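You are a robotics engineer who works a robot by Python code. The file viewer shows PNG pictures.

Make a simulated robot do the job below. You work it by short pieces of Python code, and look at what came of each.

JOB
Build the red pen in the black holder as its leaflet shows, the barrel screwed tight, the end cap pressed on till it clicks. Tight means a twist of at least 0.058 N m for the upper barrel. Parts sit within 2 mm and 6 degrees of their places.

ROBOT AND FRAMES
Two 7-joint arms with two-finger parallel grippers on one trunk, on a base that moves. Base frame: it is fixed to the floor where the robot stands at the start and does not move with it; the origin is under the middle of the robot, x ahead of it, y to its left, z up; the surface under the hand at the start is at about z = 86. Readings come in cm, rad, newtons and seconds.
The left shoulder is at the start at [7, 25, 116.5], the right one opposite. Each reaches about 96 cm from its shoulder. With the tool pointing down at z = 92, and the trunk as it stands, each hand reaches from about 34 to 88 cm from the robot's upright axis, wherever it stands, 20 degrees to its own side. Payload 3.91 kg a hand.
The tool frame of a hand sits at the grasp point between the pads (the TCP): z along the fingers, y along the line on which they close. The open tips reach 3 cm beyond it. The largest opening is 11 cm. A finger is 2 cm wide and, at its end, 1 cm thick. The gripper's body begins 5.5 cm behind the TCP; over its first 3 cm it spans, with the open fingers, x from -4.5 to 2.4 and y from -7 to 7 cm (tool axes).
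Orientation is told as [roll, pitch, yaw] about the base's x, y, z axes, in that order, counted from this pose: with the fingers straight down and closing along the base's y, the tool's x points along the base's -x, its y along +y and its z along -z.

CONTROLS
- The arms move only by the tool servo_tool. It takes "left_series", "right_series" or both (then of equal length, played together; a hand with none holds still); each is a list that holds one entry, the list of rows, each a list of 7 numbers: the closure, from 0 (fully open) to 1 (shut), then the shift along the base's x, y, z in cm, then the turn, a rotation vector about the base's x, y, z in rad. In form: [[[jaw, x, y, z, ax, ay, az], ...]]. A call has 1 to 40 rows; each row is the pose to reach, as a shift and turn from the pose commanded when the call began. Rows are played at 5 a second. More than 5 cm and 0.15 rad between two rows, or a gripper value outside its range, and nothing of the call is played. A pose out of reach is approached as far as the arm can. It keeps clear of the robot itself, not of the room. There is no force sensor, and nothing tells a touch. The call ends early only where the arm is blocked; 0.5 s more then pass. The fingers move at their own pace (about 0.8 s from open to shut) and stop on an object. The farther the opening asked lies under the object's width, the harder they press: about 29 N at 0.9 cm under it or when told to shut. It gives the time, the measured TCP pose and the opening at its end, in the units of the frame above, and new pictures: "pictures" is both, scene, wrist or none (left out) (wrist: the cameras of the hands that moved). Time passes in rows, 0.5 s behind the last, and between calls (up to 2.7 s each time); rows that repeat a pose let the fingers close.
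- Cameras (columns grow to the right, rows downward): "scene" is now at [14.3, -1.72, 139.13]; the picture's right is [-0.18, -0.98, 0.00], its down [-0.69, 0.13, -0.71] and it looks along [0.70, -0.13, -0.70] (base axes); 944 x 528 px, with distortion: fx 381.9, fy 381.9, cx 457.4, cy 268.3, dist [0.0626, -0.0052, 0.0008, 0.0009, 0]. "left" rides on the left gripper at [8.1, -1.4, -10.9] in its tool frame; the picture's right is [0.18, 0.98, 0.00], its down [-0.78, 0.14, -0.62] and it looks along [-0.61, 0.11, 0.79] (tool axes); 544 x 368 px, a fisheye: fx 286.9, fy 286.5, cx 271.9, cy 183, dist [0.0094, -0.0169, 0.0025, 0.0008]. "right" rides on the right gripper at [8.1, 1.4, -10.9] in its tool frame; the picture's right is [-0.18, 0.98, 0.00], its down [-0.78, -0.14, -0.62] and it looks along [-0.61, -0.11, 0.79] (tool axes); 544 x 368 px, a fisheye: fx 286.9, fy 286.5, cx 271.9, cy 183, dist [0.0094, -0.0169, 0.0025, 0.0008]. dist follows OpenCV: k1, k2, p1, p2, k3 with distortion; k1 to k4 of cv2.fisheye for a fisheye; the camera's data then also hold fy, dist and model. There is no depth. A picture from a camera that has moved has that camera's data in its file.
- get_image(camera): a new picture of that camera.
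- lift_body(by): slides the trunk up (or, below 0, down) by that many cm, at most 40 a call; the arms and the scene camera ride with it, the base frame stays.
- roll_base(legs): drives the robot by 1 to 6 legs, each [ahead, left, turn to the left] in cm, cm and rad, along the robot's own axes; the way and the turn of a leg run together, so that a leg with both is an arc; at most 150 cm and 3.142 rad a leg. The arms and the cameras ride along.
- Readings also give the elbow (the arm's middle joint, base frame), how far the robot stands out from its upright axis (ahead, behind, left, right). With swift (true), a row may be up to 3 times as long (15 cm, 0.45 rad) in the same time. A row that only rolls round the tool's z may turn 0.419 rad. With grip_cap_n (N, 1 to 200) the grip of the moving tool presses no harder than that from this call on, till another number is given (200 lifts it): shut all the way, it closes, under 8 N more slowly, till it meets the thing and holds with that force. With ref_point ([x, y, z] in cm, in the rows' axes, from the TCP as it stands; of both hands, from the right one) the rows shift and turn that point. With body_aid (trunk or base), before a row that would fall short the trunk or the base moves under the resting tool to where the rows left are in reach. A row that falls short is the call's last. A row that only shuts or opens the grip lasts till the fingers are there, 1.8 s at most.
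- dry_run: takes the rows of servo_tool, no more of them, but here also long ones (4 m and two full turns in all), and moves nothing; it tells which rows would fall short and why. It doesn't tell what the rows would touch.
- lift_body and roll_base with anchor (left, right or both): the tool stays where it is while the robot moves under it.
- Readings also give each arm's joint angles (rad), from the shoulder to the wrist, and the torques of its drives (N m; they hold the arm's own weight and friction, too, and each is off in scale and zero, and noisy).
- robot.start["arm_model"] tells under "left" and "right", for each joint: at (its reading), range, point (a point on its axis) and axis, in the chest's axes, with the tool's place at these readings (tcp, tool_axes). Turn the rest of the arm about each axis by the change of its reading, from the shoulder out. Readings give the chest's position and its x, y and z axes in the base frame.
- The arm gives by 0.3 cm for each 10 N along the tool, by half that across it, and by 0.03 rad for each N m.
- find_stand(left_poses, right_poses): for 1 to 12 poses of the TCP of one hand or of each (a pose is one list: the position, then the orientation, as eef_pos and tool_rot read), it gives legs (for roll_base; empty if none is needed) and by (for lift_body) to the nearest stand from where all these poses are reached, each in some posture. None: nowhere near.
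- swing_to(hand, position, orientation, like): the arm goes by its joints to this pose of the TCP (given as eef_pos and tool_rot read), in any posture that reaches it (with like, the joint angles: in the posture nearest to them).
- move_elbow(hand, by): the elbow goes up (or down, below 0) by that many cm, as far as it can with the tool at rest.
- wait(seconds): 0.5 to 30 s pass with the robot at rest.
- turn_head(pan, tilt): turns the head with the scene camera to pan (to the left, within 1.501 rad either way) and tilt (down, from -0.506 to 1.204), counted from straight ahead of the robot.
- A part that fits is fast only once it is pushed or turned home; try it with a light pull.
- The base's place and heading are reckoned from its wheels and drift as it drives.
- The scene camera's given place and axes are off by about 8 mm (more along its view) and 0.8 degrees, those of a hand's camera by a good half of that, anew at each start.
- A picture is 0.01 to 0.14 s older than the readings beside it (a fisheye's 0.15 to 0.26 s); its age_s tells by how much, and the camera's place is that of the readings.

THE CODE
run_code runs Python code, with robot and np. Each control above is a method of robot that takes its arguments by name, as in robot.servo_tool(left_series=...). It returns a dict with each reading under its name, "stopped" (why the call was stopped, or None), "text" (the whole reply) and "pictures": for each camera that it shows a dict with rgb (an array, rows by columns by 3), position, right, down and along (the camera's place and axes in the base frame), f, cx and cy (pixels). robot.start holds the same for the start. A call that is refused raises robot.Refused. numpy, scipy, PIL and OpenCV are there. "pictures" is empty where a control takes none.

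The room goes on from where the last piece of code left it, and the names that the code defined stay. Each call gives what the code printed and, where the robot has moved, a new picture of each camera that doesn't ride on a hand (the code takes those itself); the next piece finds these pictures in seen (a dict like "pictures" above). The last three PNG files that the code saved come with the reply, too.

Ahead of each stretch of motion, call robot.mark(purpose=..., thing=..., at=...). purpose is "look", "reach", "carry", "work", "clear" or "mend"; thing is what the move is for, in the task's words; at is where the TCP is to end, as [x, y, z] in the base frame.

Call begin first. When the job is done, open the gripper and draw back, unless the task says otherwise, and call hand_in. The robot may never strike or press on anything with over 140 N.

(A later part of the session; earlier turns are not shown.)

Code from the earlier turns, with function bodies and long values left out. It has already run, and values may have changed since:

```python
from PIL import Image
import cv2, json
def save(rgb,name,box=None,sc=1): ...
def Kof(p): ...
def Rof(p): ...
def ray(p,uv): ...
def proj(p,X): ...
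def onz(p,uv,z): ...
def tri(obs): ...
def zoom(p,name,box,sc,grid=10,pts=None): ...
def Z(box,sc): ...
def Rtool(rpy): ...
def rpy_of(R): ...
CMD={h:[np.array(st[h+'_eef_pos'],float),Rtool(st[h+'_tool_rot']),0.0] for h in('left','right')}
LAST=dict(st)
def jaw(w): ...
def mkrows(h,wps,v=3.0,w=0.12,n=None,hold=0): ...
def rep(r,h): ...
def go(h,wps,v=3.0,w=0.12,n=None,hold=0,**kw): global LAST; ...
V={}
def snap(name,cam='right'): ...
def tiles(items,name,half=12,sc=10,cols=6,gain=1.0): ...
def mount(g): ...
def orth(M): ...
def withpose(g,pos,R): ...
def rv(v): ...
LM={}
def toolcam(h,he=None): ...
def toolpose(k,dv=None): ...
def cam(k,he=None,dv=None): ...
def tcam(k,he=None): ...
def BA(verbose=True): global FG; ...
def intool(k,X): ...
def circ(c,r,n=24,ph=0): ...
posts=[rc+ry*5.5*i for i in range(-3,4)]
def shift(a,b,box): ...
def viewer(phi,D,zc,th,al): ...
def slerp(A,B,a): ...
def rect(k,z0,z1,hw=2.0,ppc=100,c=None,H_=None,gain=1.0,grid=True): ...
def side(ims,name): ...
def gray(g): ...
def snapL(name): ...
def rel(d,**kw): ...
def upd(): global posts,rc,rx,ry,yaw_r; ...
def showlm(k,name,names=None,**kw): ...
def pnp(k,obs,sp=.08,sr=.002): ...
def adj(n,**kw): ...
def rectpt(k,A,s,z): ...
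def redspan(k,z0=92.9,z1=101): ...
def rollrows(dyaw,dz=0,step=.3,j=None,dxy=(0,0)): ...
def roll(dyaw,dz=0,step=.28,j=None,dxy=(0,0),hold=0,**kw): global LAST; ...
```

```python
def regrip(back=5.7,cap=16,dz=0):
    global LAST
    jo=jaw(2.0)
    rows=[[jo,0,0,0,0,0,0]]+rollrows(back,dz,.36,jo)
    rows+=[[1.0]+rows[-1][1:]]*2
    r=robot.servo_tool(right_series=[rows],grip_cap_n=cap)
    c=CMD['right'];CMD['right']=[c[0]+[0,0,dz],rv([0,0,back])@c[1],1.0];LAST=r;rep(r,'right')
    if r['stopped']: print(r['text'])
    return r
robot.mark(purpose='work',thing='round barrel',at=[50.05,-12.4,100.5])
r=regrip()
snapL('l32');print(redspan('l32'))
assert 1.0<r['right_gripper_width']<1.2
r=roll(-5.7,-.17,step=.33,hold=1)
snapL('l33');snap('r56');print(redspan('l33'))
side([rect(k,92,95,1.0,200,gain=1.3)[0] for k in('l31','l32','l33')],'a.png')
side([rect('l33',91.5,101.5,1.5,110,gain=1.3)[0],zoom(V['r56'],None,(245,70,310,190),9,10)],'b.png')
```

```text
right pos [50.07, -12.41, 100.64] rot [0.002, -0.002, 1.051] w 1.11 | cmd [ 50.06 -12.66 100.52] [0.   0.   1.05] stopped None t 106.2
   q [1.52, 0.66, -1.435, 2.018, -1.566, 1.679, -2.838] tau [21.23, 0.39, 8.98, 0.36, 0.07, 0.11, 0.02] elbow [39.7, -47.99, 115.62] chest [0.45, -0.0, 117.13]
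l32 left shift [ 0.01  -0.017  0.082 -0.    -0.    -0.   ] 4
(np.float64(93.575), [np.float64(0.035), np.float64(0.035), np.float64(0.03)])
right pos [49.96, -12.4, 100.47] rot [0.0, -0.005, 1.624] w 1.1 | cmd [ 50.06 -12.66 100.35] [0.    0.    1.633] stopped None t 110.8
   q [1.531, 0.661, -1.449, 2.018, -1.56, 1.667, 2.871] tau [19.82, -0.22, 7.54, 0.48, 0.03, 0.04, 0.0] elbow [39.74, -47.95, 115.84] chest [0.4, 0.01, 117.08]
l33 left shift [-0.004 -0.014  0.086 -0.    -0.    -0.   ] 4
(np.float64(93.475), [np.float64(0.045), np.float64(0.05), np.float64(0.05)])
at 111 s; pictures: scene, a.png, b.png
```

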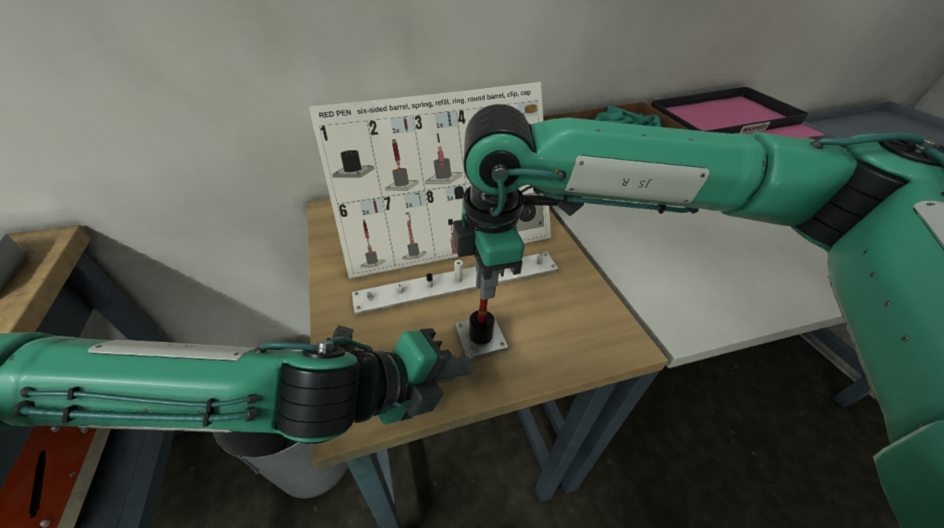

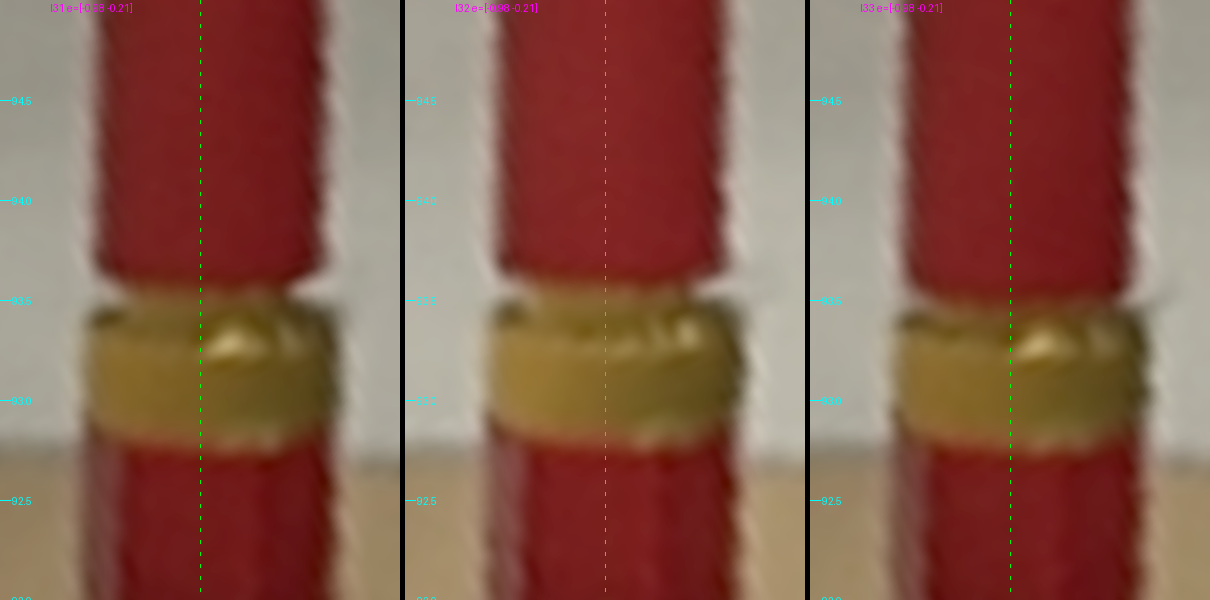

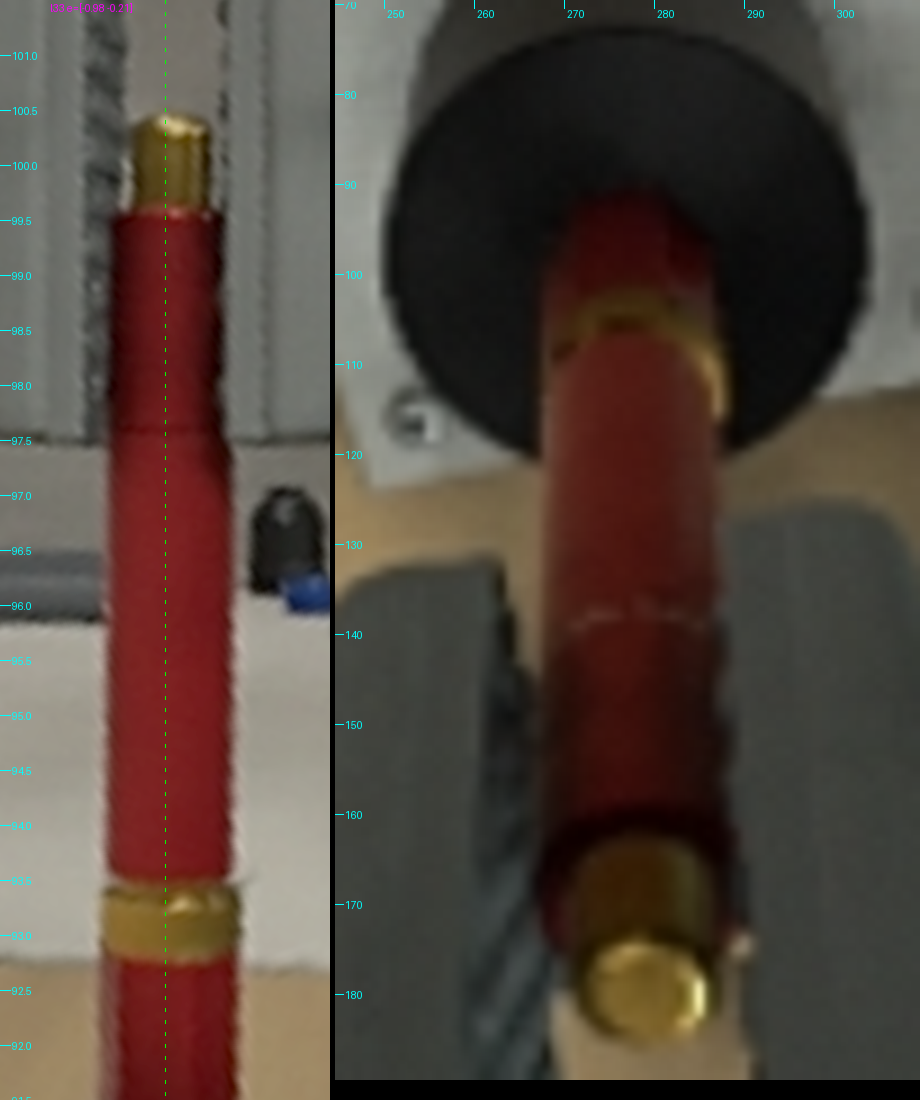

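```python
r=regrip()
assert 1.0<r['right_gripper_width']<1.2
r=roll(-5.7,-.11,step=.33,hold=1)
snapL('l34');snap('r57');print(redspan('l34'))
def tops(k):
    I,raw,s,z,e=rect(k,98.5,101.2,1.2,200);f=raw.astype(float);red=(f[...,0]-1.6*f[...,1])/(f.sum(-1)+20)
    col=red[:,200:290].mean(1);a=col[(z>98.6)&(z<99)].mean();b=col[(z>99.85)&(z<100)].mean();i=np.where(col>(a+b)/2)[0].min();return round(z[i],3)
print([tops(k) for k in('l30','l31','l33','l34')])
side([rect(k,92,95,1.0,200,gain=1.3)[0] for k in('l31','l33','l34')],'a.png')
```

```text
right pos [49.92, -12.48, 100.51] rot [0.001, -0.001, 1.049] w 1.12 | cmd [ 50.06 -12.66 100.35] [0.   0.   1.05] stopped None t 116.5
   q [1.511, 0.66, -1.428, 2.019, -1.569, 1.686, -2.834] tau [20.11, -0.28, 7.98, 0.52, 0.0, 0.08, 0.01] elbow [39.8, -48.09, 115.4] chest [0.41, 0.01, 117.05]
right pos [49.93, -12.49, 100.43] rot [0.0, -0.006, 1.627] w 1.12 | cmd [ 50.06 -12.66 100.24] [0.    0.    1.633] stopped None t 121.5
   q [1.531, 0.663, -1.456, 2.019, -1.562, 1.66, 2.868] tau [19.44, -0.21, 7.72, 0.38, 0.03, 0.01, 0.04] elbow [39.7, -47.97, 116.07] chest [0.36, -0.04, 117.23]
l34 left shift [-0.004 -0.018  0.086 -0.    -0.    -0.   ] 4
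(np.float64(93.395), [np.float64(0.045), np.float64(0.05), np.float64(0.045)])
[np.float64(99.658), np.float64(99.628), np.float64(99.568), np.float64(99.498)]
at 122 s; pictures: scene, a.png
```

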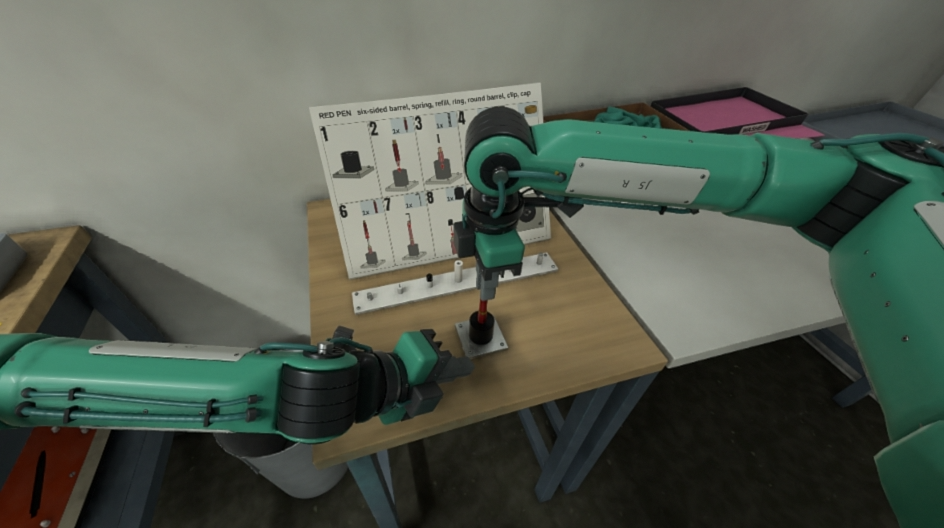

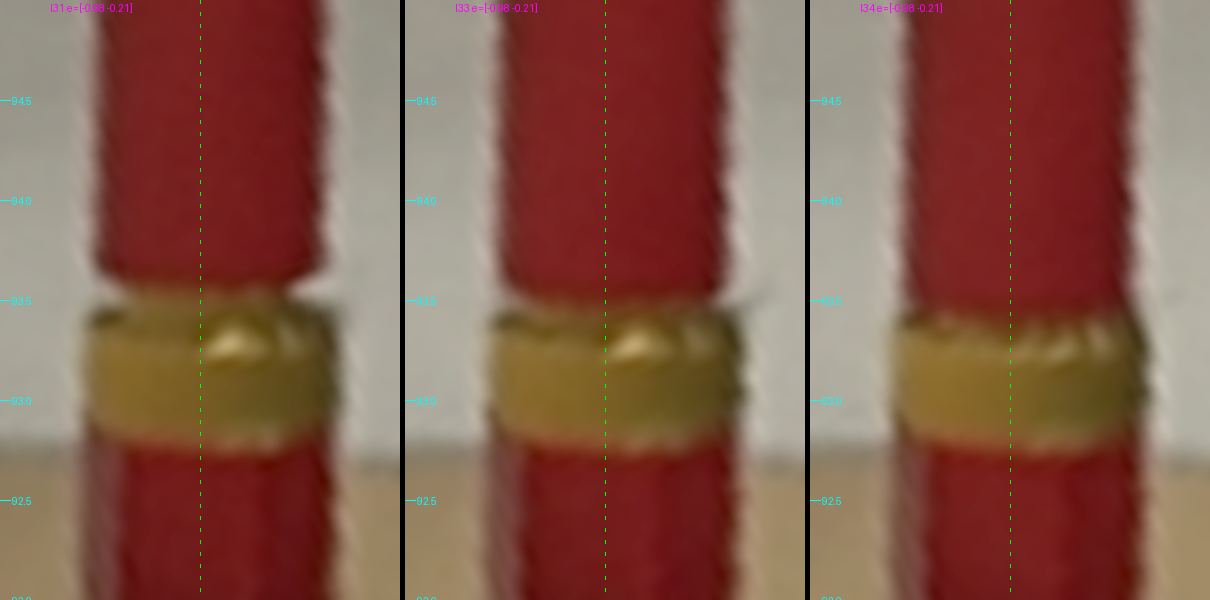

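```python
r=regrip(cap=13)
assert 1.0<r['right_gripper_width']<1.2
r=roll(-5.7,-.05,step=.33,hold=1)
snapL('l35');snap('r58');print(redspan('l35'))
print([tops(k) for k in('l31','l33','l34','l35')])
side([rect(k,92,95,1.0,200,gain=1.3)[0] for k in('l33','l34','l35')],'a.png')
```

```text
right pos [50.03, -12.44, 100.34] rot [0.005, -0.002, 1.055] w 1.12 | cmd [ 50.06 -12.66 100.24] [0.   0.   1.05] stopped None t 126.9
   q [1.522, 0.66, -1.436, 2.016, -1.56, 1.677, -2.841] tau [21.69, 0.2, 8.97, 0.75, -0.06, 0.1, 0.04] elbow [39.79, -47.94, 115.26] chest [0.52, -0.14, 116.84]
right pos [50.04, -12.61, 100.32] rot [-0.002, -0.004, 1.632] w 1.14 | cmd [ 50.06 -12.66 100.19] [0.    0.    1.633] stopped None t 131.3
   q [1.52, 0.663, -1.457, 2.023, -1.574, 1.656, 2.866] tau [21.63, 0.3, 8.57, 1.15, 0.28, 0.2, 0.06] elbow [39.79, -48.5, 116.25] chest [0.43, -0.0, 117.47]
l35 left shift [-0.049 -0.021  0.08  -0.     0.     0.   ] 4
(np.float64(93.345), [np.float64(0.055), np.float64(0.055), np.float64(0.04)])
[np.float64(99.628), np.float64(99.568), np.float64(99.498), np.float64(99.443)]
at 131 s; pictures: scene, a.png
```

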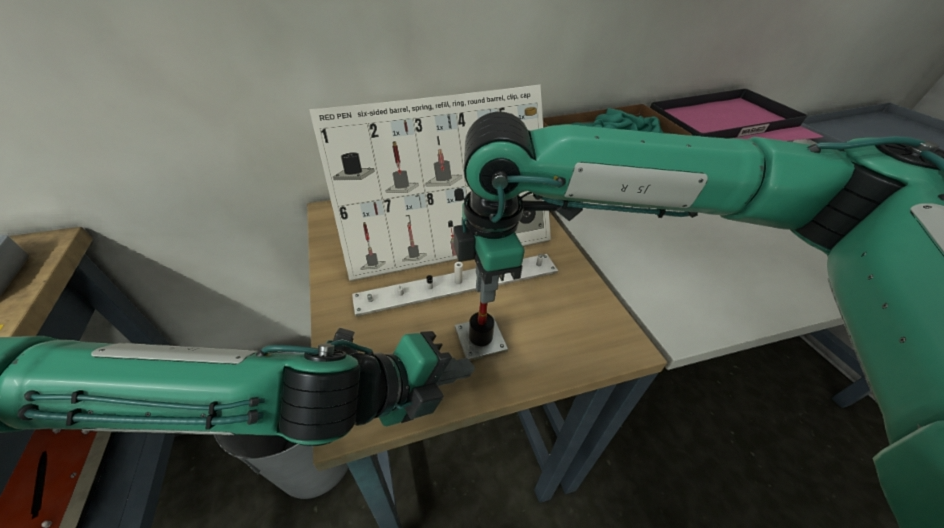

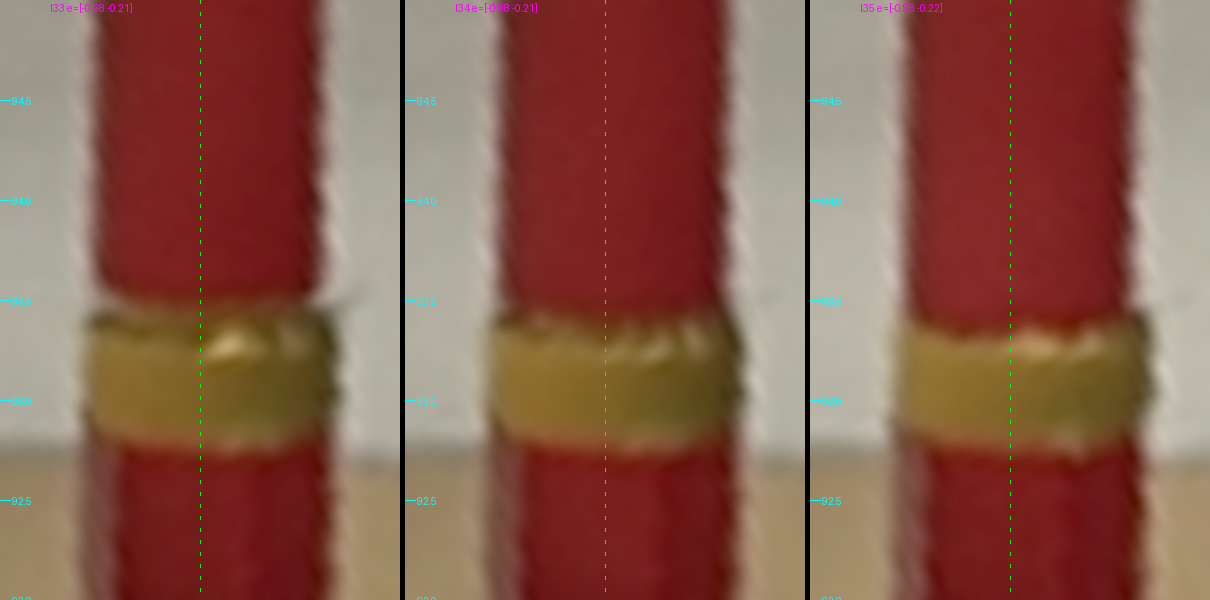

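```python
T=[]
for i in range(5):
    r=robot.wait(seconds=.5);T.append(r['right_joint torques']);print(r['right_joint angles'],r['right_gripper_width'])
LAST=r
T=np.array(T);print(T,T.mean(0))
side([zoom((255*(V[k]['rgb']/255.)**(1/1.5)).astype(np.uint8),None,(255,80,300,192),9,10) for k in('r56','r57','r58')],'a.png')
side([rect(k,89.5,101,1.3,90,gain=1.6)[0] for k in('l33','l34','l35')],'b.png')
```

```text
[1.522, 0.663, -1.457, 2.023, -1.574, 1.656, 2.864] 1.14
[1.522, 0.663, -1.457, 2.023, -1.576, 1.656, 2.864] 1.14
[1.522, 0.663, -1.457, 2.023, -1.576, 1.656, 2.864] 1.14
[1.522, 0.663, -1.457, 2.023, -1.576, 1.656, 2.864] 1.14
[1.522, 0.663, -1.457, 2.023, -1.574, 1.656, 2.864] 1.14
[[21.32  0.01  8.46  1.3   0.35  0.06  0.04]
 [21.31 -0.05  8.6   1.18  0.37  0.11  0.04]
 [21.42 -0.3   8.71  1.16  0.35  0.1   0.02]
 [21.45 -0.15  8.63  1.16  0.32  0.09  0.04]
 [21.29 -0.41  8.4   1.15  0.34  0.09  0.02]] [21.358 -0.18   8.56   1.19   0.346  0.09   0.032]
at 134 s; pictures: scene, a.png, b.png
```

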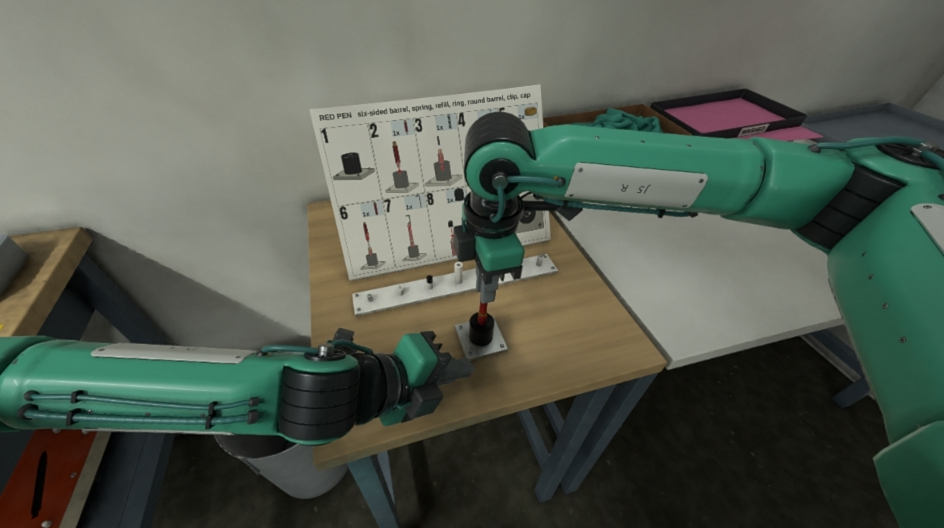

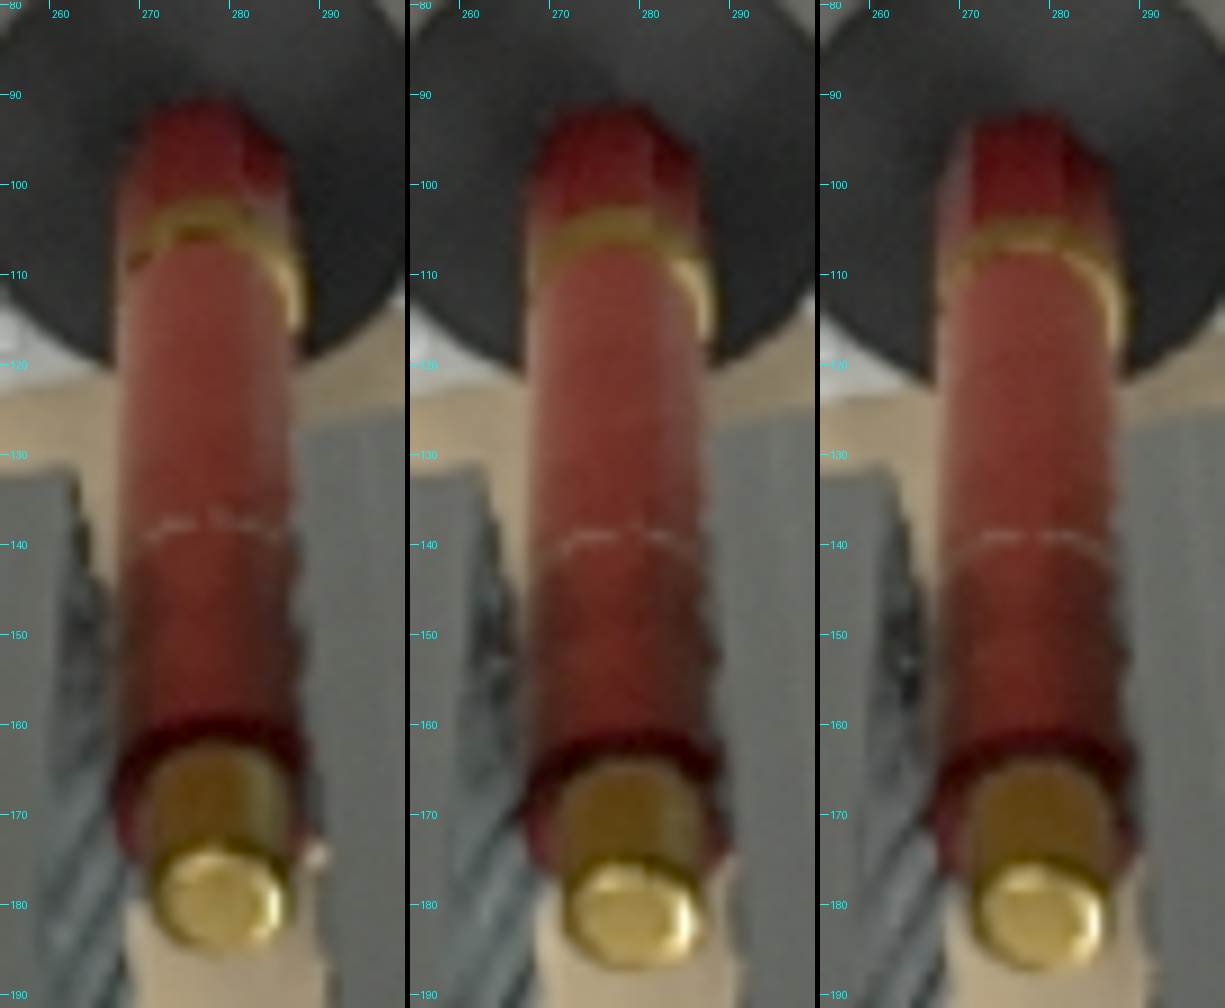

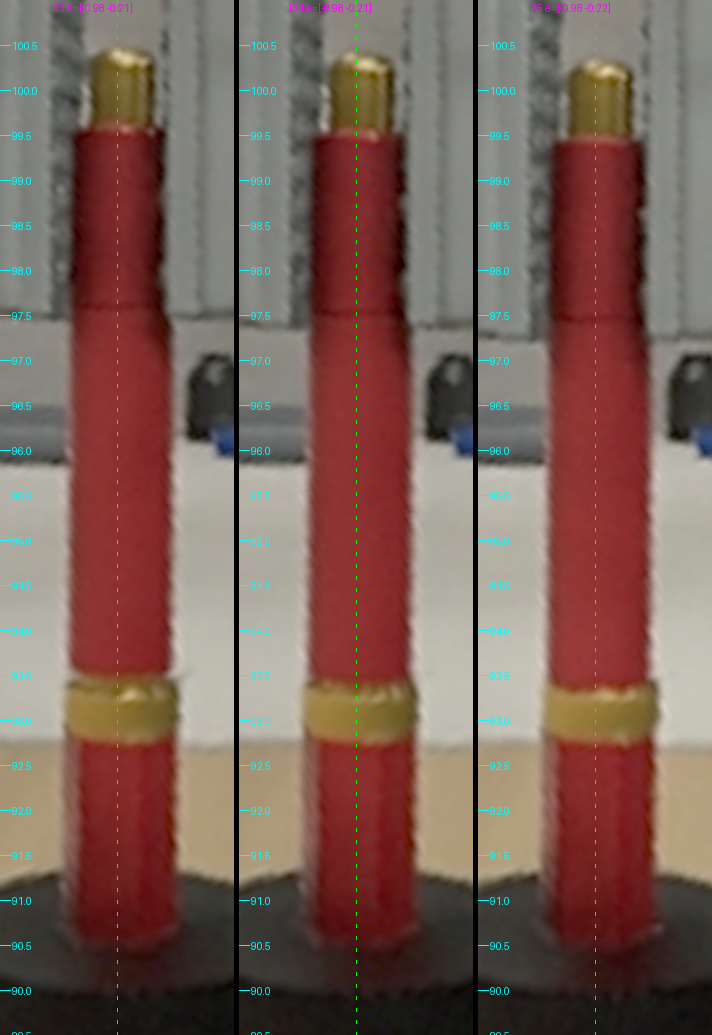

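```python
r=regrip(cap=15)
assert 1.0<r['right_gripper_width']<1.2
snapL('l36');print(redspan('l36'))
for i in range(3):
    r=roll(-1.2,-.015,step=.25)
    snapL(f'l37_{i}');snap(f'r59_{i}');print(redspan(f'l37_{i}'))
    if r['right_joint torques'][6]>0.10: break
side([rect(k,92,95,1.0,160,gain=1.3)[0] for k in['l36']+[f'l37_{j}' for j in range(i+1)]],'a.png')
```

```text
right pos [50.08, -12.57, 100.32] rot [0.003, -0.003, 1.052] w 1.11 | cmd [ 50.06 -12.66 100.19] [0.   0.   1.05] stopped None t 139.0
   q [1.501, 0.661, -1.447, 2.019, -1.587, 1.663, -2.84] tau [21.44, -0.44, 9.05, 0.97, 0.03, 0.09, 0.0] elbow [39.76, -47.97, 115.55] chest [0.47, -0.03, 117.95]
l36 left shift [ 0.    -0.024  0.079 -0.    -0.    -0.   ] 4
(np.float64(93.335), [np.float64(0.05), np.float64(0.055), np.float64(0.025)])
right pos [50.03, -12.34, 100.34] rot [0.003, 0.001, -0.149] w 1.11 | cmd [ 50.06 -12.66 100.18] [ 0.    0.   -0.15] stopped None t 140.7
   q [1.511, 0.66, -1.442, 2.019, -1.576, 1.672, -1.639] tau [21.01, -0.03, 7.94, 0.54, -0.25, 0.08, -0.04] elbow [39.8, -48.08, 115.68] chest [0.53, -0.01, 117.35]
l37_0 left shift [-0.018  0.001  0.003 -0.    -0.    -0.   ] 4
(np.float64(93.355), [np.float64(0.035), np.float64(0.035), np.float64(0.045)])
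right pos [50.05, -12.38, 100.34] rot [0.002, -0.003, -1.351] w 1.11 | cmd [ 50.06 -12.66 100.16] [ 0.    0.   -1.35] stopped None t 142.6
   q [1.518, 0.66, -1.442, 2.019, -1.573, 1.677, -0.435] tau [21.82, 1.27, 8.73, 0.5, -0.21, 0.5, 0.06] elbow [39.9, -48.1, 115.69] chest [0.43, 0.06, 117.11]
l37_1 left shift [ 0.021  0.009  0.111 -0.    -0.     0.   ] 4
(np.float64(93.375), [np.float64(0.03), np.float64(0.025), np.float64(0.035)])
right pos [49.99, -12.45, 100.26] rot [-0.006, -0.003, -2.55] w 1.12 | cmd [ 50.06 -12.66 100.14] [ 0.    0.   -2.55] stopped None t 144.2
   q [1.506, 0.66, -1.438, 2.016, -1.573, 1.676, 0.759] tau [22.3, 0.09, 8.83, 0.2, -0.28, 0.14, 0.07] elbow [39.7, -48.01, 115.61] chest [0.43, 0.01, 117.36]
l37_2 left shift [ 0.003 -0.036  0.148 -0.     0.     0.   ] 4
(np.float64(93.325), [np.float64(-0.01), np.float64(-0.025), np.float64(-0.085)])
at 144 s; pictures: scene, a.png
```

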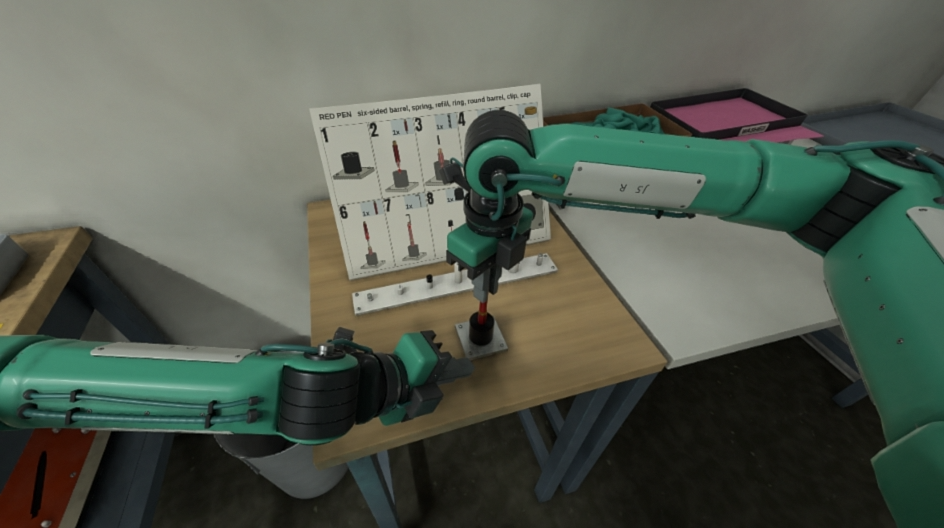

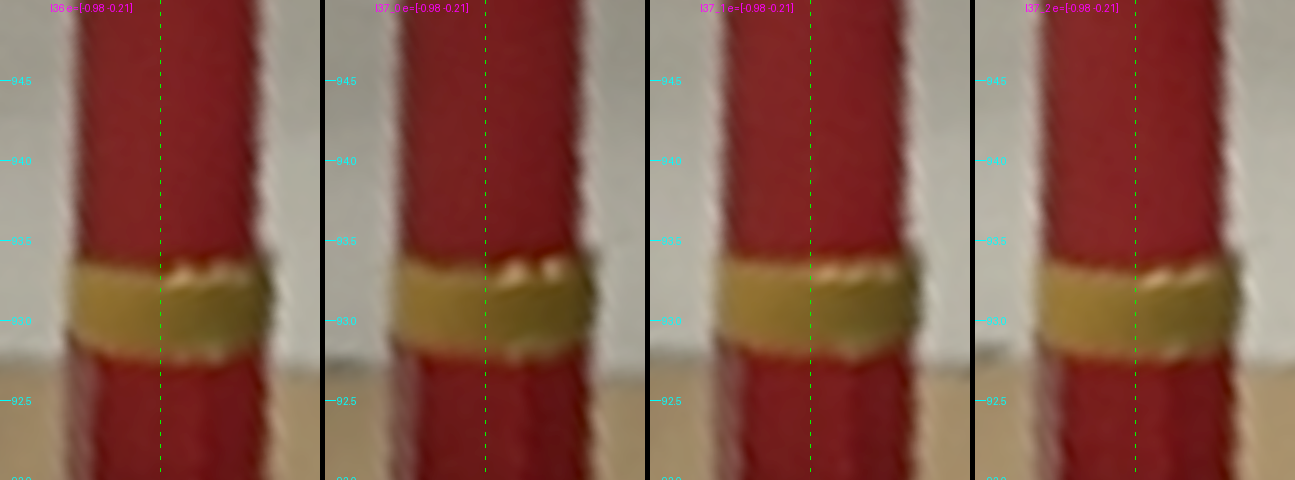

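```python
def band(k):
    I,raw,s,z,e=rect(k,92.2,94.3,1.0,200);f=raw.astype(float)
    out=[]
    for a,b in((-.3,-.1),(-.1,.1)):
        p=f[:,(s>a)&(s<b)].mean(1);g=p[:,1]/p[:,0]
        hi=np.median(g[(z>92.95)&(z<93.15)]);up=np.median(g[z>93.9]);lo=np.median(g[z<92.55])
        m=z>93.05;zt=93.05+np.clip((g[m]-up)/(hi-up),-.2,1.0)[z[m]<93.85].sum()/200
        m=z<=93.05;zb=93.05-np.clip((g[m]-lo)/(hi-lo),-.2,1.0)[z[m]>92.55].sum()/200
        out.append((zt,zb))
    o=np.mean(out,0);return np.round([o[0],o[1],o[0]-o[1]],3)
for k in['l29','l30','l31','l32','l33','l34','l35','l36','l37_0','l37_1','l37_2']: print(k,band(k))
side([rect(k,89.5,101,1.3,90,gain=1.6)[0] for k in('l36','l37_0','l37_1','l37_2')],'b.png')
```

```text
l29 [93.609 92.79   0.819]
l30 [93.612 92.819  0.793]
l31 [93.544 92.792  0.752]
l32 [93.559 92.811  0.748]
l33 [93.45  92.782  0.668]
l34 [93.382 92.789  0.592]
l35 [93.325 92.782  0.543]
l36 [93.321 92.778  0.543]
l37_0 [93.319 92.802  0.517]
l37_1 [93.351 92.812  0.539]
l37_2 [93.303 92.78   0.523]
at 144 s; pictures: b.png
```

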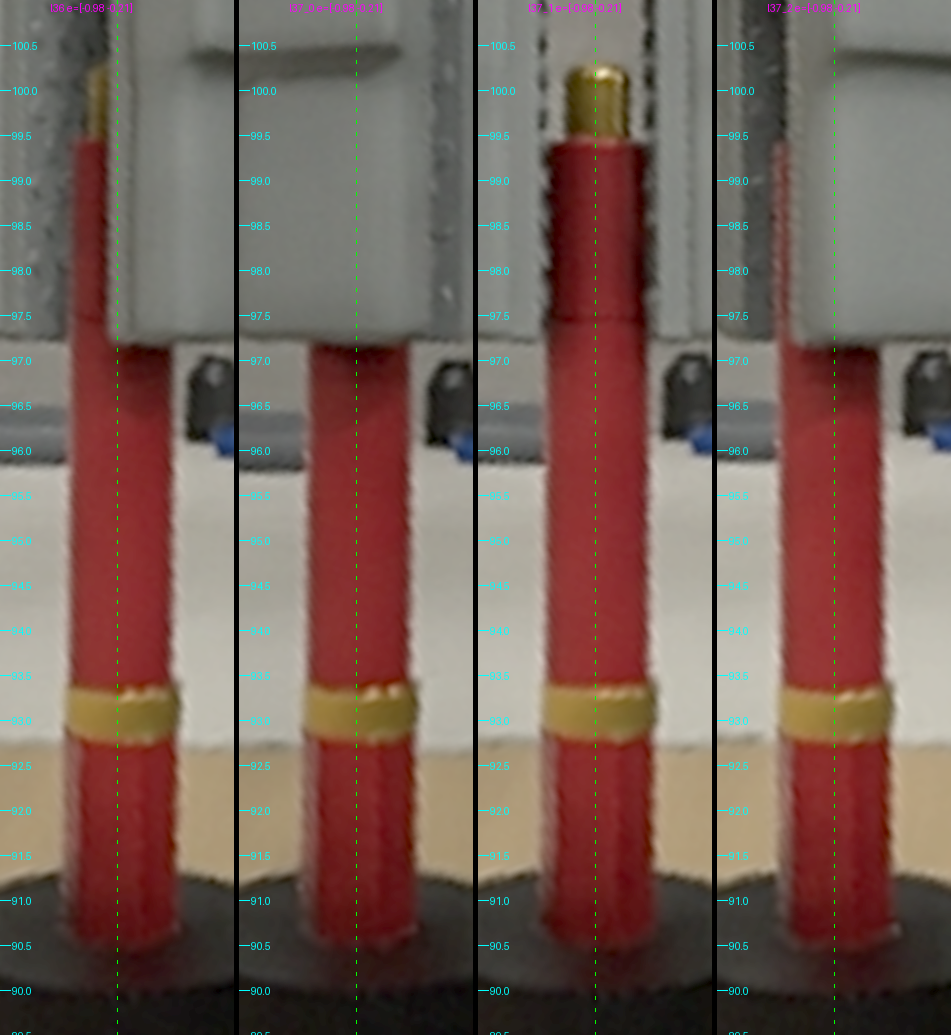

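```python
robot.mark(purpose='work',thing='round barrel (check that it is tight)',at=[50.05,-12.4,99.7])
t0=np.array(LAST['right_joint torques'])
r=rel([0,0,-.55],n=4,hold=1)
snapL('l38');snap('r60');t1=np.array(r['right_joint torques'])
am=robot.start['arm_model']['right']
def fk(q):
    R=np.eye(3);t=np.zeros(3);pts=[];axs=[]
    for i in range(7):
        a=R@np.array(am['axis'][i]);pt=R@np.array(am['point'][i])+t;pts.append(pt);axs.append(a)
        Ri=rv(a*(q[i]-am['at'][i]));R=Ri@R;t=Ri@(t-pt)+pt
    return R@np.array(am['tcp'])+t,pts,axs
def force(r,tref):
    tcp,pts,axs=fk(r['right_joint angles']);tcp=tcp-[0,0,3]
    J=np.array([np.cross(a,(tcp-p)/100) for a,p in zip(axs,pts)])
    sg=np.array([.3,.5,.2,.3,.06,.06,.03]);dt=np.array(r['right_joint torques'])-tref
    return -np.linalg.lstsq(J/sg[:,None],dt/sg,rcond=None)[0]
TREF=np.array([21.6,0.1,8.8,.6,-.02,.06,.03])
print('force on tool',force(r,TREF))
print(shift(V['r59_2'],V['r60'],(268,160,290,192)))
side([rect(k,89.5,101,1.6,90,gain=1.6)[0] for k in('l37_2','l38')],'b.png')
```

```text
right pos [49.92, -12.41, 100.29] rot [-0.004, -0.002, -2.548] w 1.11 | cmd [ 50.06 -12.66  99.6 ] [ 0.    0.   -2.55] stopped None t 145.4
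   q [1.504, 0.66, -1.438, 2.014, -1.578, 1.674, 0.756] tau [17.58, -0.52, 5.2, 0.86, -0.24, -0.03, 0.06] elbow [39.69, -47.84, 115.34] chest [0.24, -0.04, 117.43]
l38 left shift [-0.061 -0.005  0.096 -0.     0.    -0.   ] 4
force on tool [-0.917 -0.307 10.166]
(array([0.398, 0.367]), 0.9670776239558344)
at 145 s; pictures: scene, b.png
```

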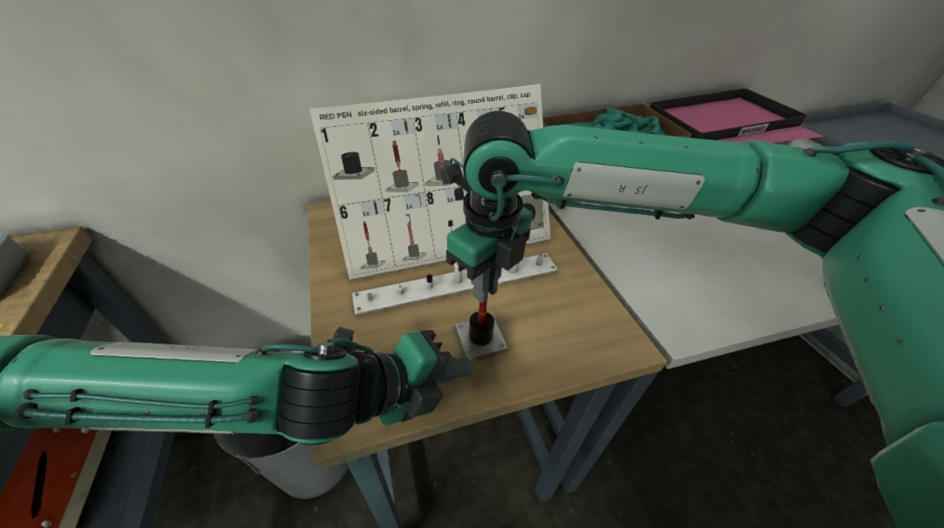

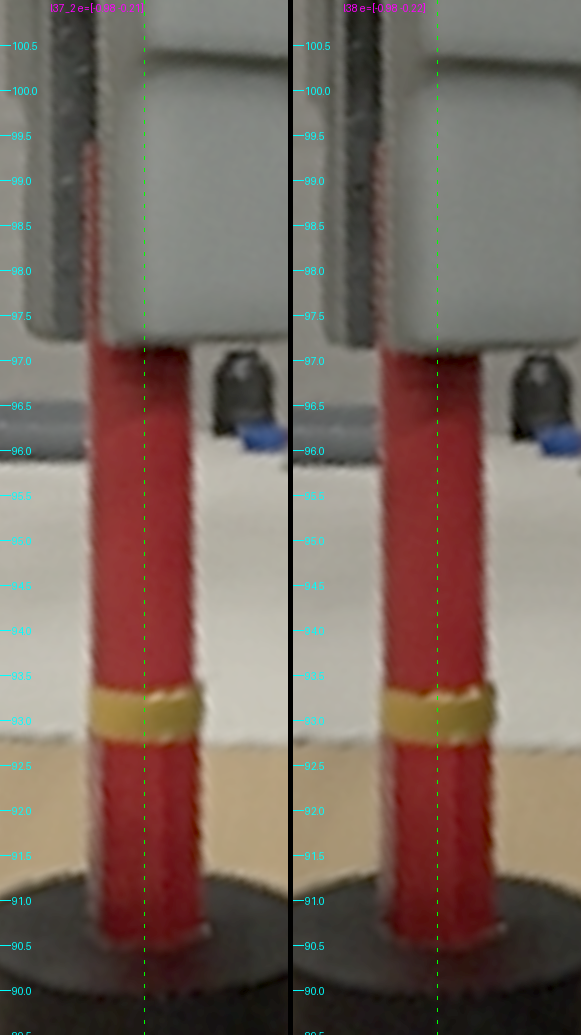

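```python
r=rel([0,0,-.45],n=3,hold=1)
snapL('l39');snap('r61')
print('force on tool',force(r,TREF))
print(shift(V['r60'],V['r61'],(268,160,290,192)))
side([rect(k,89.5,101,1.6,90,gain=1.6)[0] for k in('l37_2','l38','l39')],'b.png')
```

```text
right pos [49.93, -12.47, 99.96] rot [-0.003, 0.0, -2.548] w 1.11 | cmd [ 50.06 -12.66  99.14] [ 0.    0.   -2.55] stopped None t 146.3
   q [1.501, 0.66, -1.44, 2.014, -1.583, 1.67, 0.757] tau [14.88, -0.76, 3.39, 0.34, -0.17, -0.21, 0.04] elbow [40.15, -47.92, 115.1] chest [0.21, -0.04, 117.43]
l39 left shift [-0.046 -0.007  0.105 -0.     0.     0.   ] 4
force on tool [-0.967 -1.179 15.887]
(array([0.114, 2.672]), 0.9730963816254771)
at 146 s; pictures: scene, b.png
```

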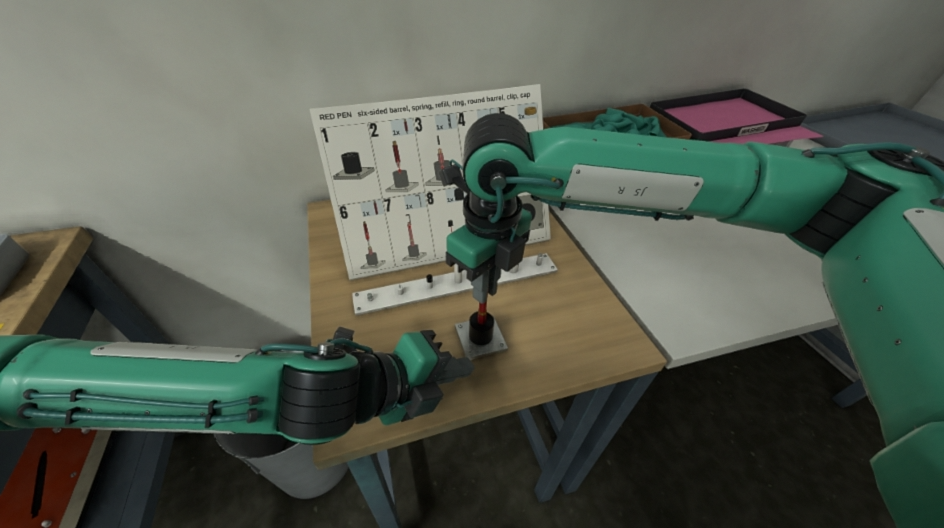

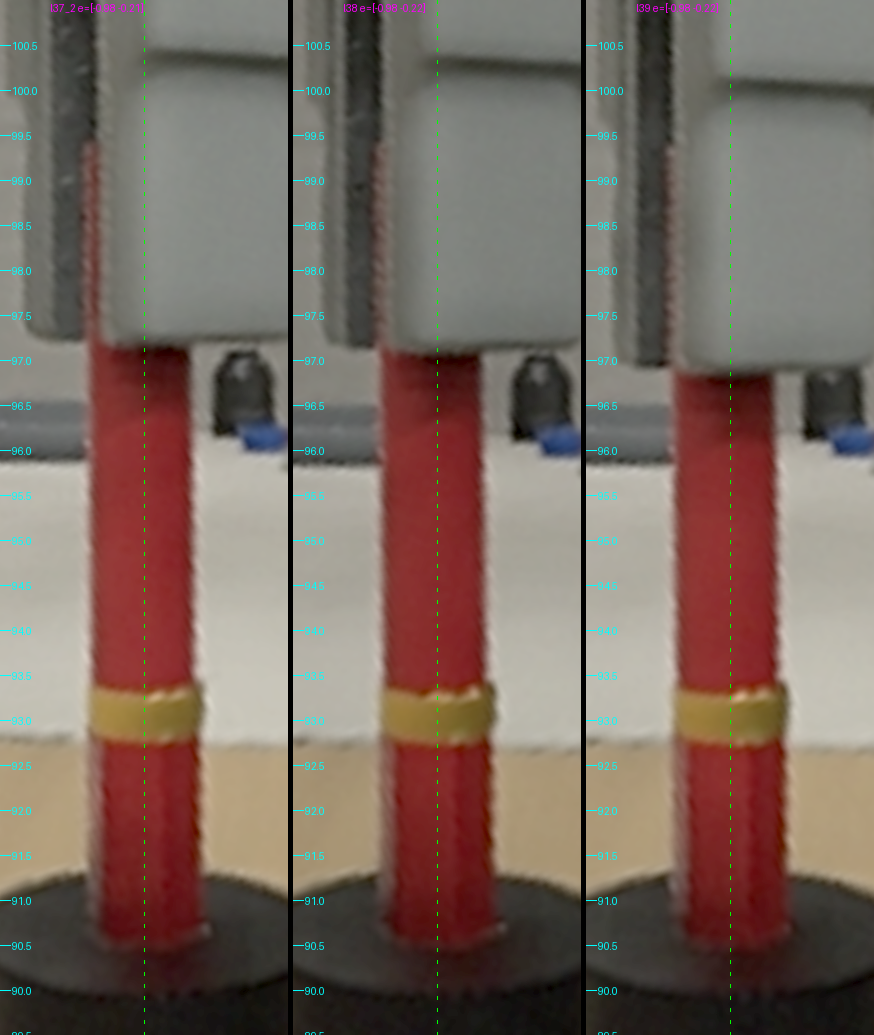

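```python
robot.mark(purpose='work',thing='round barrel',at=[50.05,-12.4,100])
r=rel([0,0,.68],n=3,grip_cap_n=18)
print('force on tool',force(r,TREF))
r=roll(-.7,0,step=.14)
print('force on tool',force(r,TREF))
snapL('l40');print(band('l40'))
r=rel([0,0,.3],n=2,hold=1)
print('force on tool',force(r,TREF))
snapL('l41');print(band('l41'))
side([rect(k,89.5,101,1.6,90,gain=1.6)[0] for k in('l39','l40','l41')],'b.png')
```

```text
right pos [49.94, -12.51, 99.96] rot [-0.004, -0.002, -2.548] w 1.1 | cmd [ 50.06 -12.66  99.82] [ 0.    0.   -2.55] stopped None t 147.4
   q [1.501, 0.661, -1.438, 2.018, -1.581, 1.672, 0.759] tau [20.31, 0.05, 8.19, 0.86, -0.13, -0.01, 0.0] elbow [39.65, -48.08, 115.86] chest [0.44, -0.05, 117.37]
force on tool [-0.444 -0.283  2.438]
right pos [49.91, -12.48, 99.97] rot [-0.007, -0.005, 3.033] w 1.12 | cmd [ 50.06 -12.66  99.82] [0.    0.    3.033] stopped None t 149.1
   q [1.489, 0.661, -1.424, 2.019, -1.585, 1.677, 1.459] tau [20.43, 1.63, 8.01, 0.79, -0.27, 0.42, 0.14] elbow [39.5, -48.07, 114.78] chest [0.44, -0.04, 117.38]
force on tool [-0.613  1.821  2.231]
l40 left shift [ 0.01   0.008  0.083 -0.    -0.    -0.   ] 4
[93.327 92.783  0.544]
right pos [49.94, -12.41, 100.33] rot [-0.008, -0.005, 3.033] w 1.09 | cmd [ 50.06 -12.66 100.12] [0.    0.    3.033] stopped None t 150.4
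   q [1.492, 0.663, -1.419, 2.019, -1.578, 1.682, 1.461] tau [23.74, 1.23, 9.73, 0.39, -0.3, 0.38, 0.11] elbow [39.23, -48.05, 115.26] chest [0.48, -0.06, 117.38]
force on tool [-0.886  1.796 -3.561]
l41 left shift [ 0.032 -0.001  0.088 -0.     0.     0.   ] 4
[93.433 92.916  0.518]
at 150 s; pictures: scene, b.png
```

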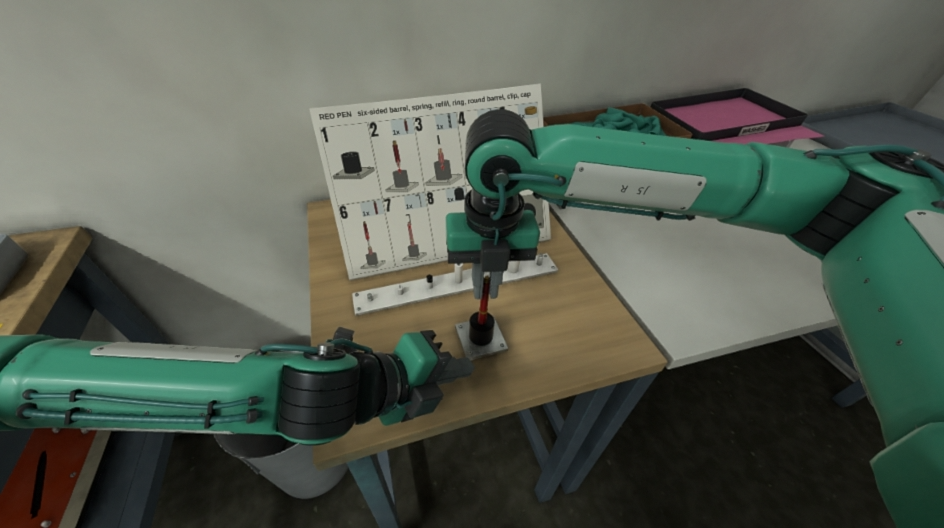

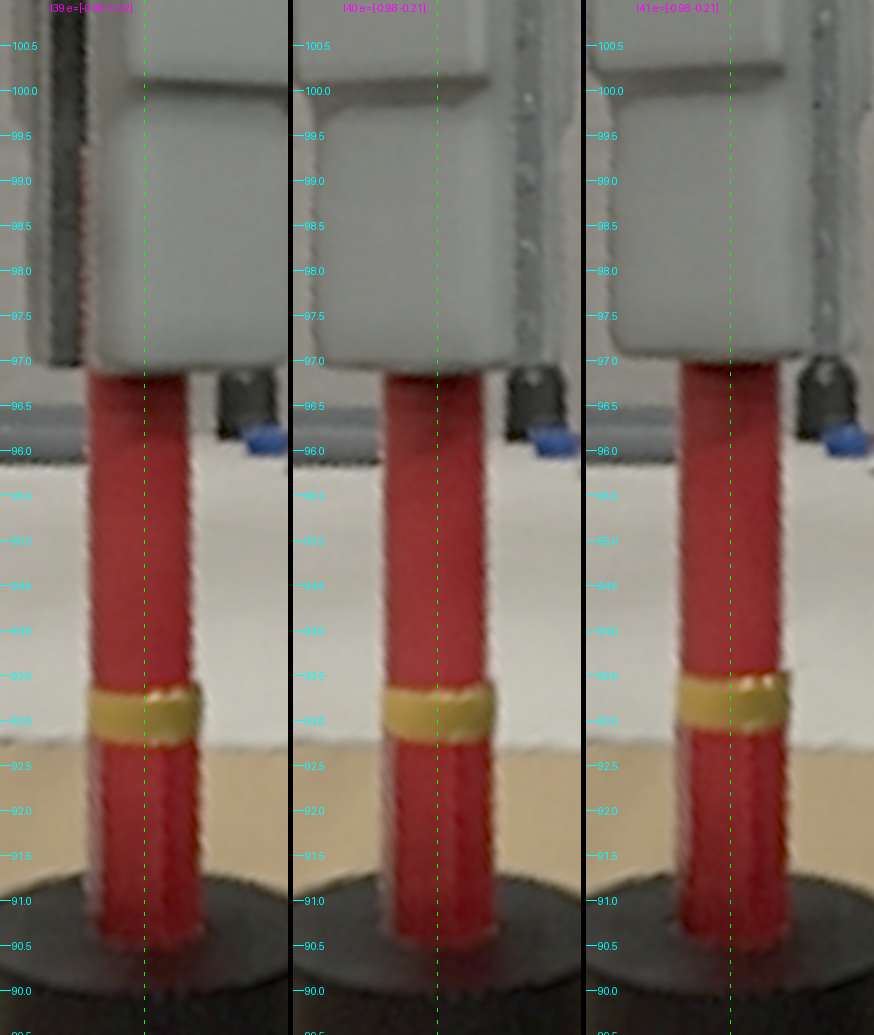

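```python
r=rel([0,0,-.35],n=2)
robot.mark(purpose='clear',thing='round barrel',at=[50.1,-12.4,104.5])
p0=CMD['right'][0].copy()
r=go('right',[(p0,None,jaw(2.2))],n=1,hold=1)
r=go('right',[(p0+[0,0,4.9],None,None)],v=2.2)
snapL('l42');snap('r62');print(band('l42'))
side([rect('l42',89.5,101,1.6,90,gain=1.4)[0],rect('r62',89.5,101,1.6,90,gain=1.4)[0]],'b.png')
side([rect(k,86,93,1.4,95,H_=posts[2],gain=1.0)[0] for k in('r4','r14','r23','r33','r41')],'a.png')
# leaflet plane
cs=cam('s0');BL,BR=LM['leafBL'],LM['leafBR'];ex=(BR-BL)/np.linalg.norm(BR-BL)
X1,e1=tri([(cs,(527.3,208.8)),(cam('r14'),(39,271.5)),(cam('r2'),(245,247))]);print(X1,e1)
ey=X1-BL-ex*((X1-BL)@ex);ey/=np.linalg.norm(ey);print(ey,np.linalg.norm(BR-BL))
def leaf(k,u0,u1,v0,v1,ppc=50):
    c=cam(k);U,W=np.meshgrid(np.arange(u0,u1,1/ppc),np.arange(v1,v0,-1/ppc));X=BL+U[...,None]*ex+W[...,None]*ey
    uv=proj(c,X.reshape(-1,3)).reshape(*U.shape,2).astype(np.float32)
    return Image.fromarray(cv2.remap(np.asarray(c['rgb']),uv[...,0],uv[...,1],cv2.INTER_CUBIC))
side([leaf('r23',8,42,0,14,42)],'c.png')
```

```text
right pos [49.93, -12.39, 100.33] rot [-0.005, -0.005, 3.032] w 1.09 | cmd [ 50.06 -12.66  99.78] [0.    0.    3.033] stopped None t 150.8
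   q [1.494, 0.66, -1.421, 2.018, -1.58, 1.684, 1.461] tau [19.93, 0.14, 7.46, 0.24, -0.37, 0.1, 0.05] elbow [39.23, -48.05, 115.26] chest [0.43, -0.06, 117.39]
right pos [50.07, -12.52, 99.82] rot [-0.001, -0.001, 3.032] w 2.2 | cmd [ 50.06 -12.66  99.78] [0.    0.    3.033] stopped None t 152.2
   q [1.489, 0.66, -1.428, 2.021, -1.592, 1.682, 1.464] tau [21.71, 0.62, 8.8, 0.98, -0.15, -0.06, -0.01] elbow [39.76, -48.04, 115.0] chest [0.47, -0.08, 117.38]
right pos [49.99, -12.4, 105.02] rot [0.0, 0.0, 3.034] w 2.2 | cmd [ 50.06 -12.66 104.68] [0.    0.    3.033] stopped None t 153.5
   q [1.571, 0.651, -1.386, 2.007, -1.497, 1.737, 1.47] tau [21.95, -0.49, 8.63, -0.03, -0.03, 0.12, 0.08] elbow [39.86, -47.78, 117.91] chest [0.46, -0.08, 117.34]
l42 left shift [ 0.005 -0.011  0.07  -0.    -0.    -0.   ] 4
[93.307 92.779  0.528]
[ 74.275 -27.124  92.036] [array([-1. ,  0.5]), array([-0.5, -0.7]), array([-1.3,  1.4])]
[0.484 0.052 0.873] 41.98330364491148
at 153 s; pictures: scene, b.png, a.png, c.png
```

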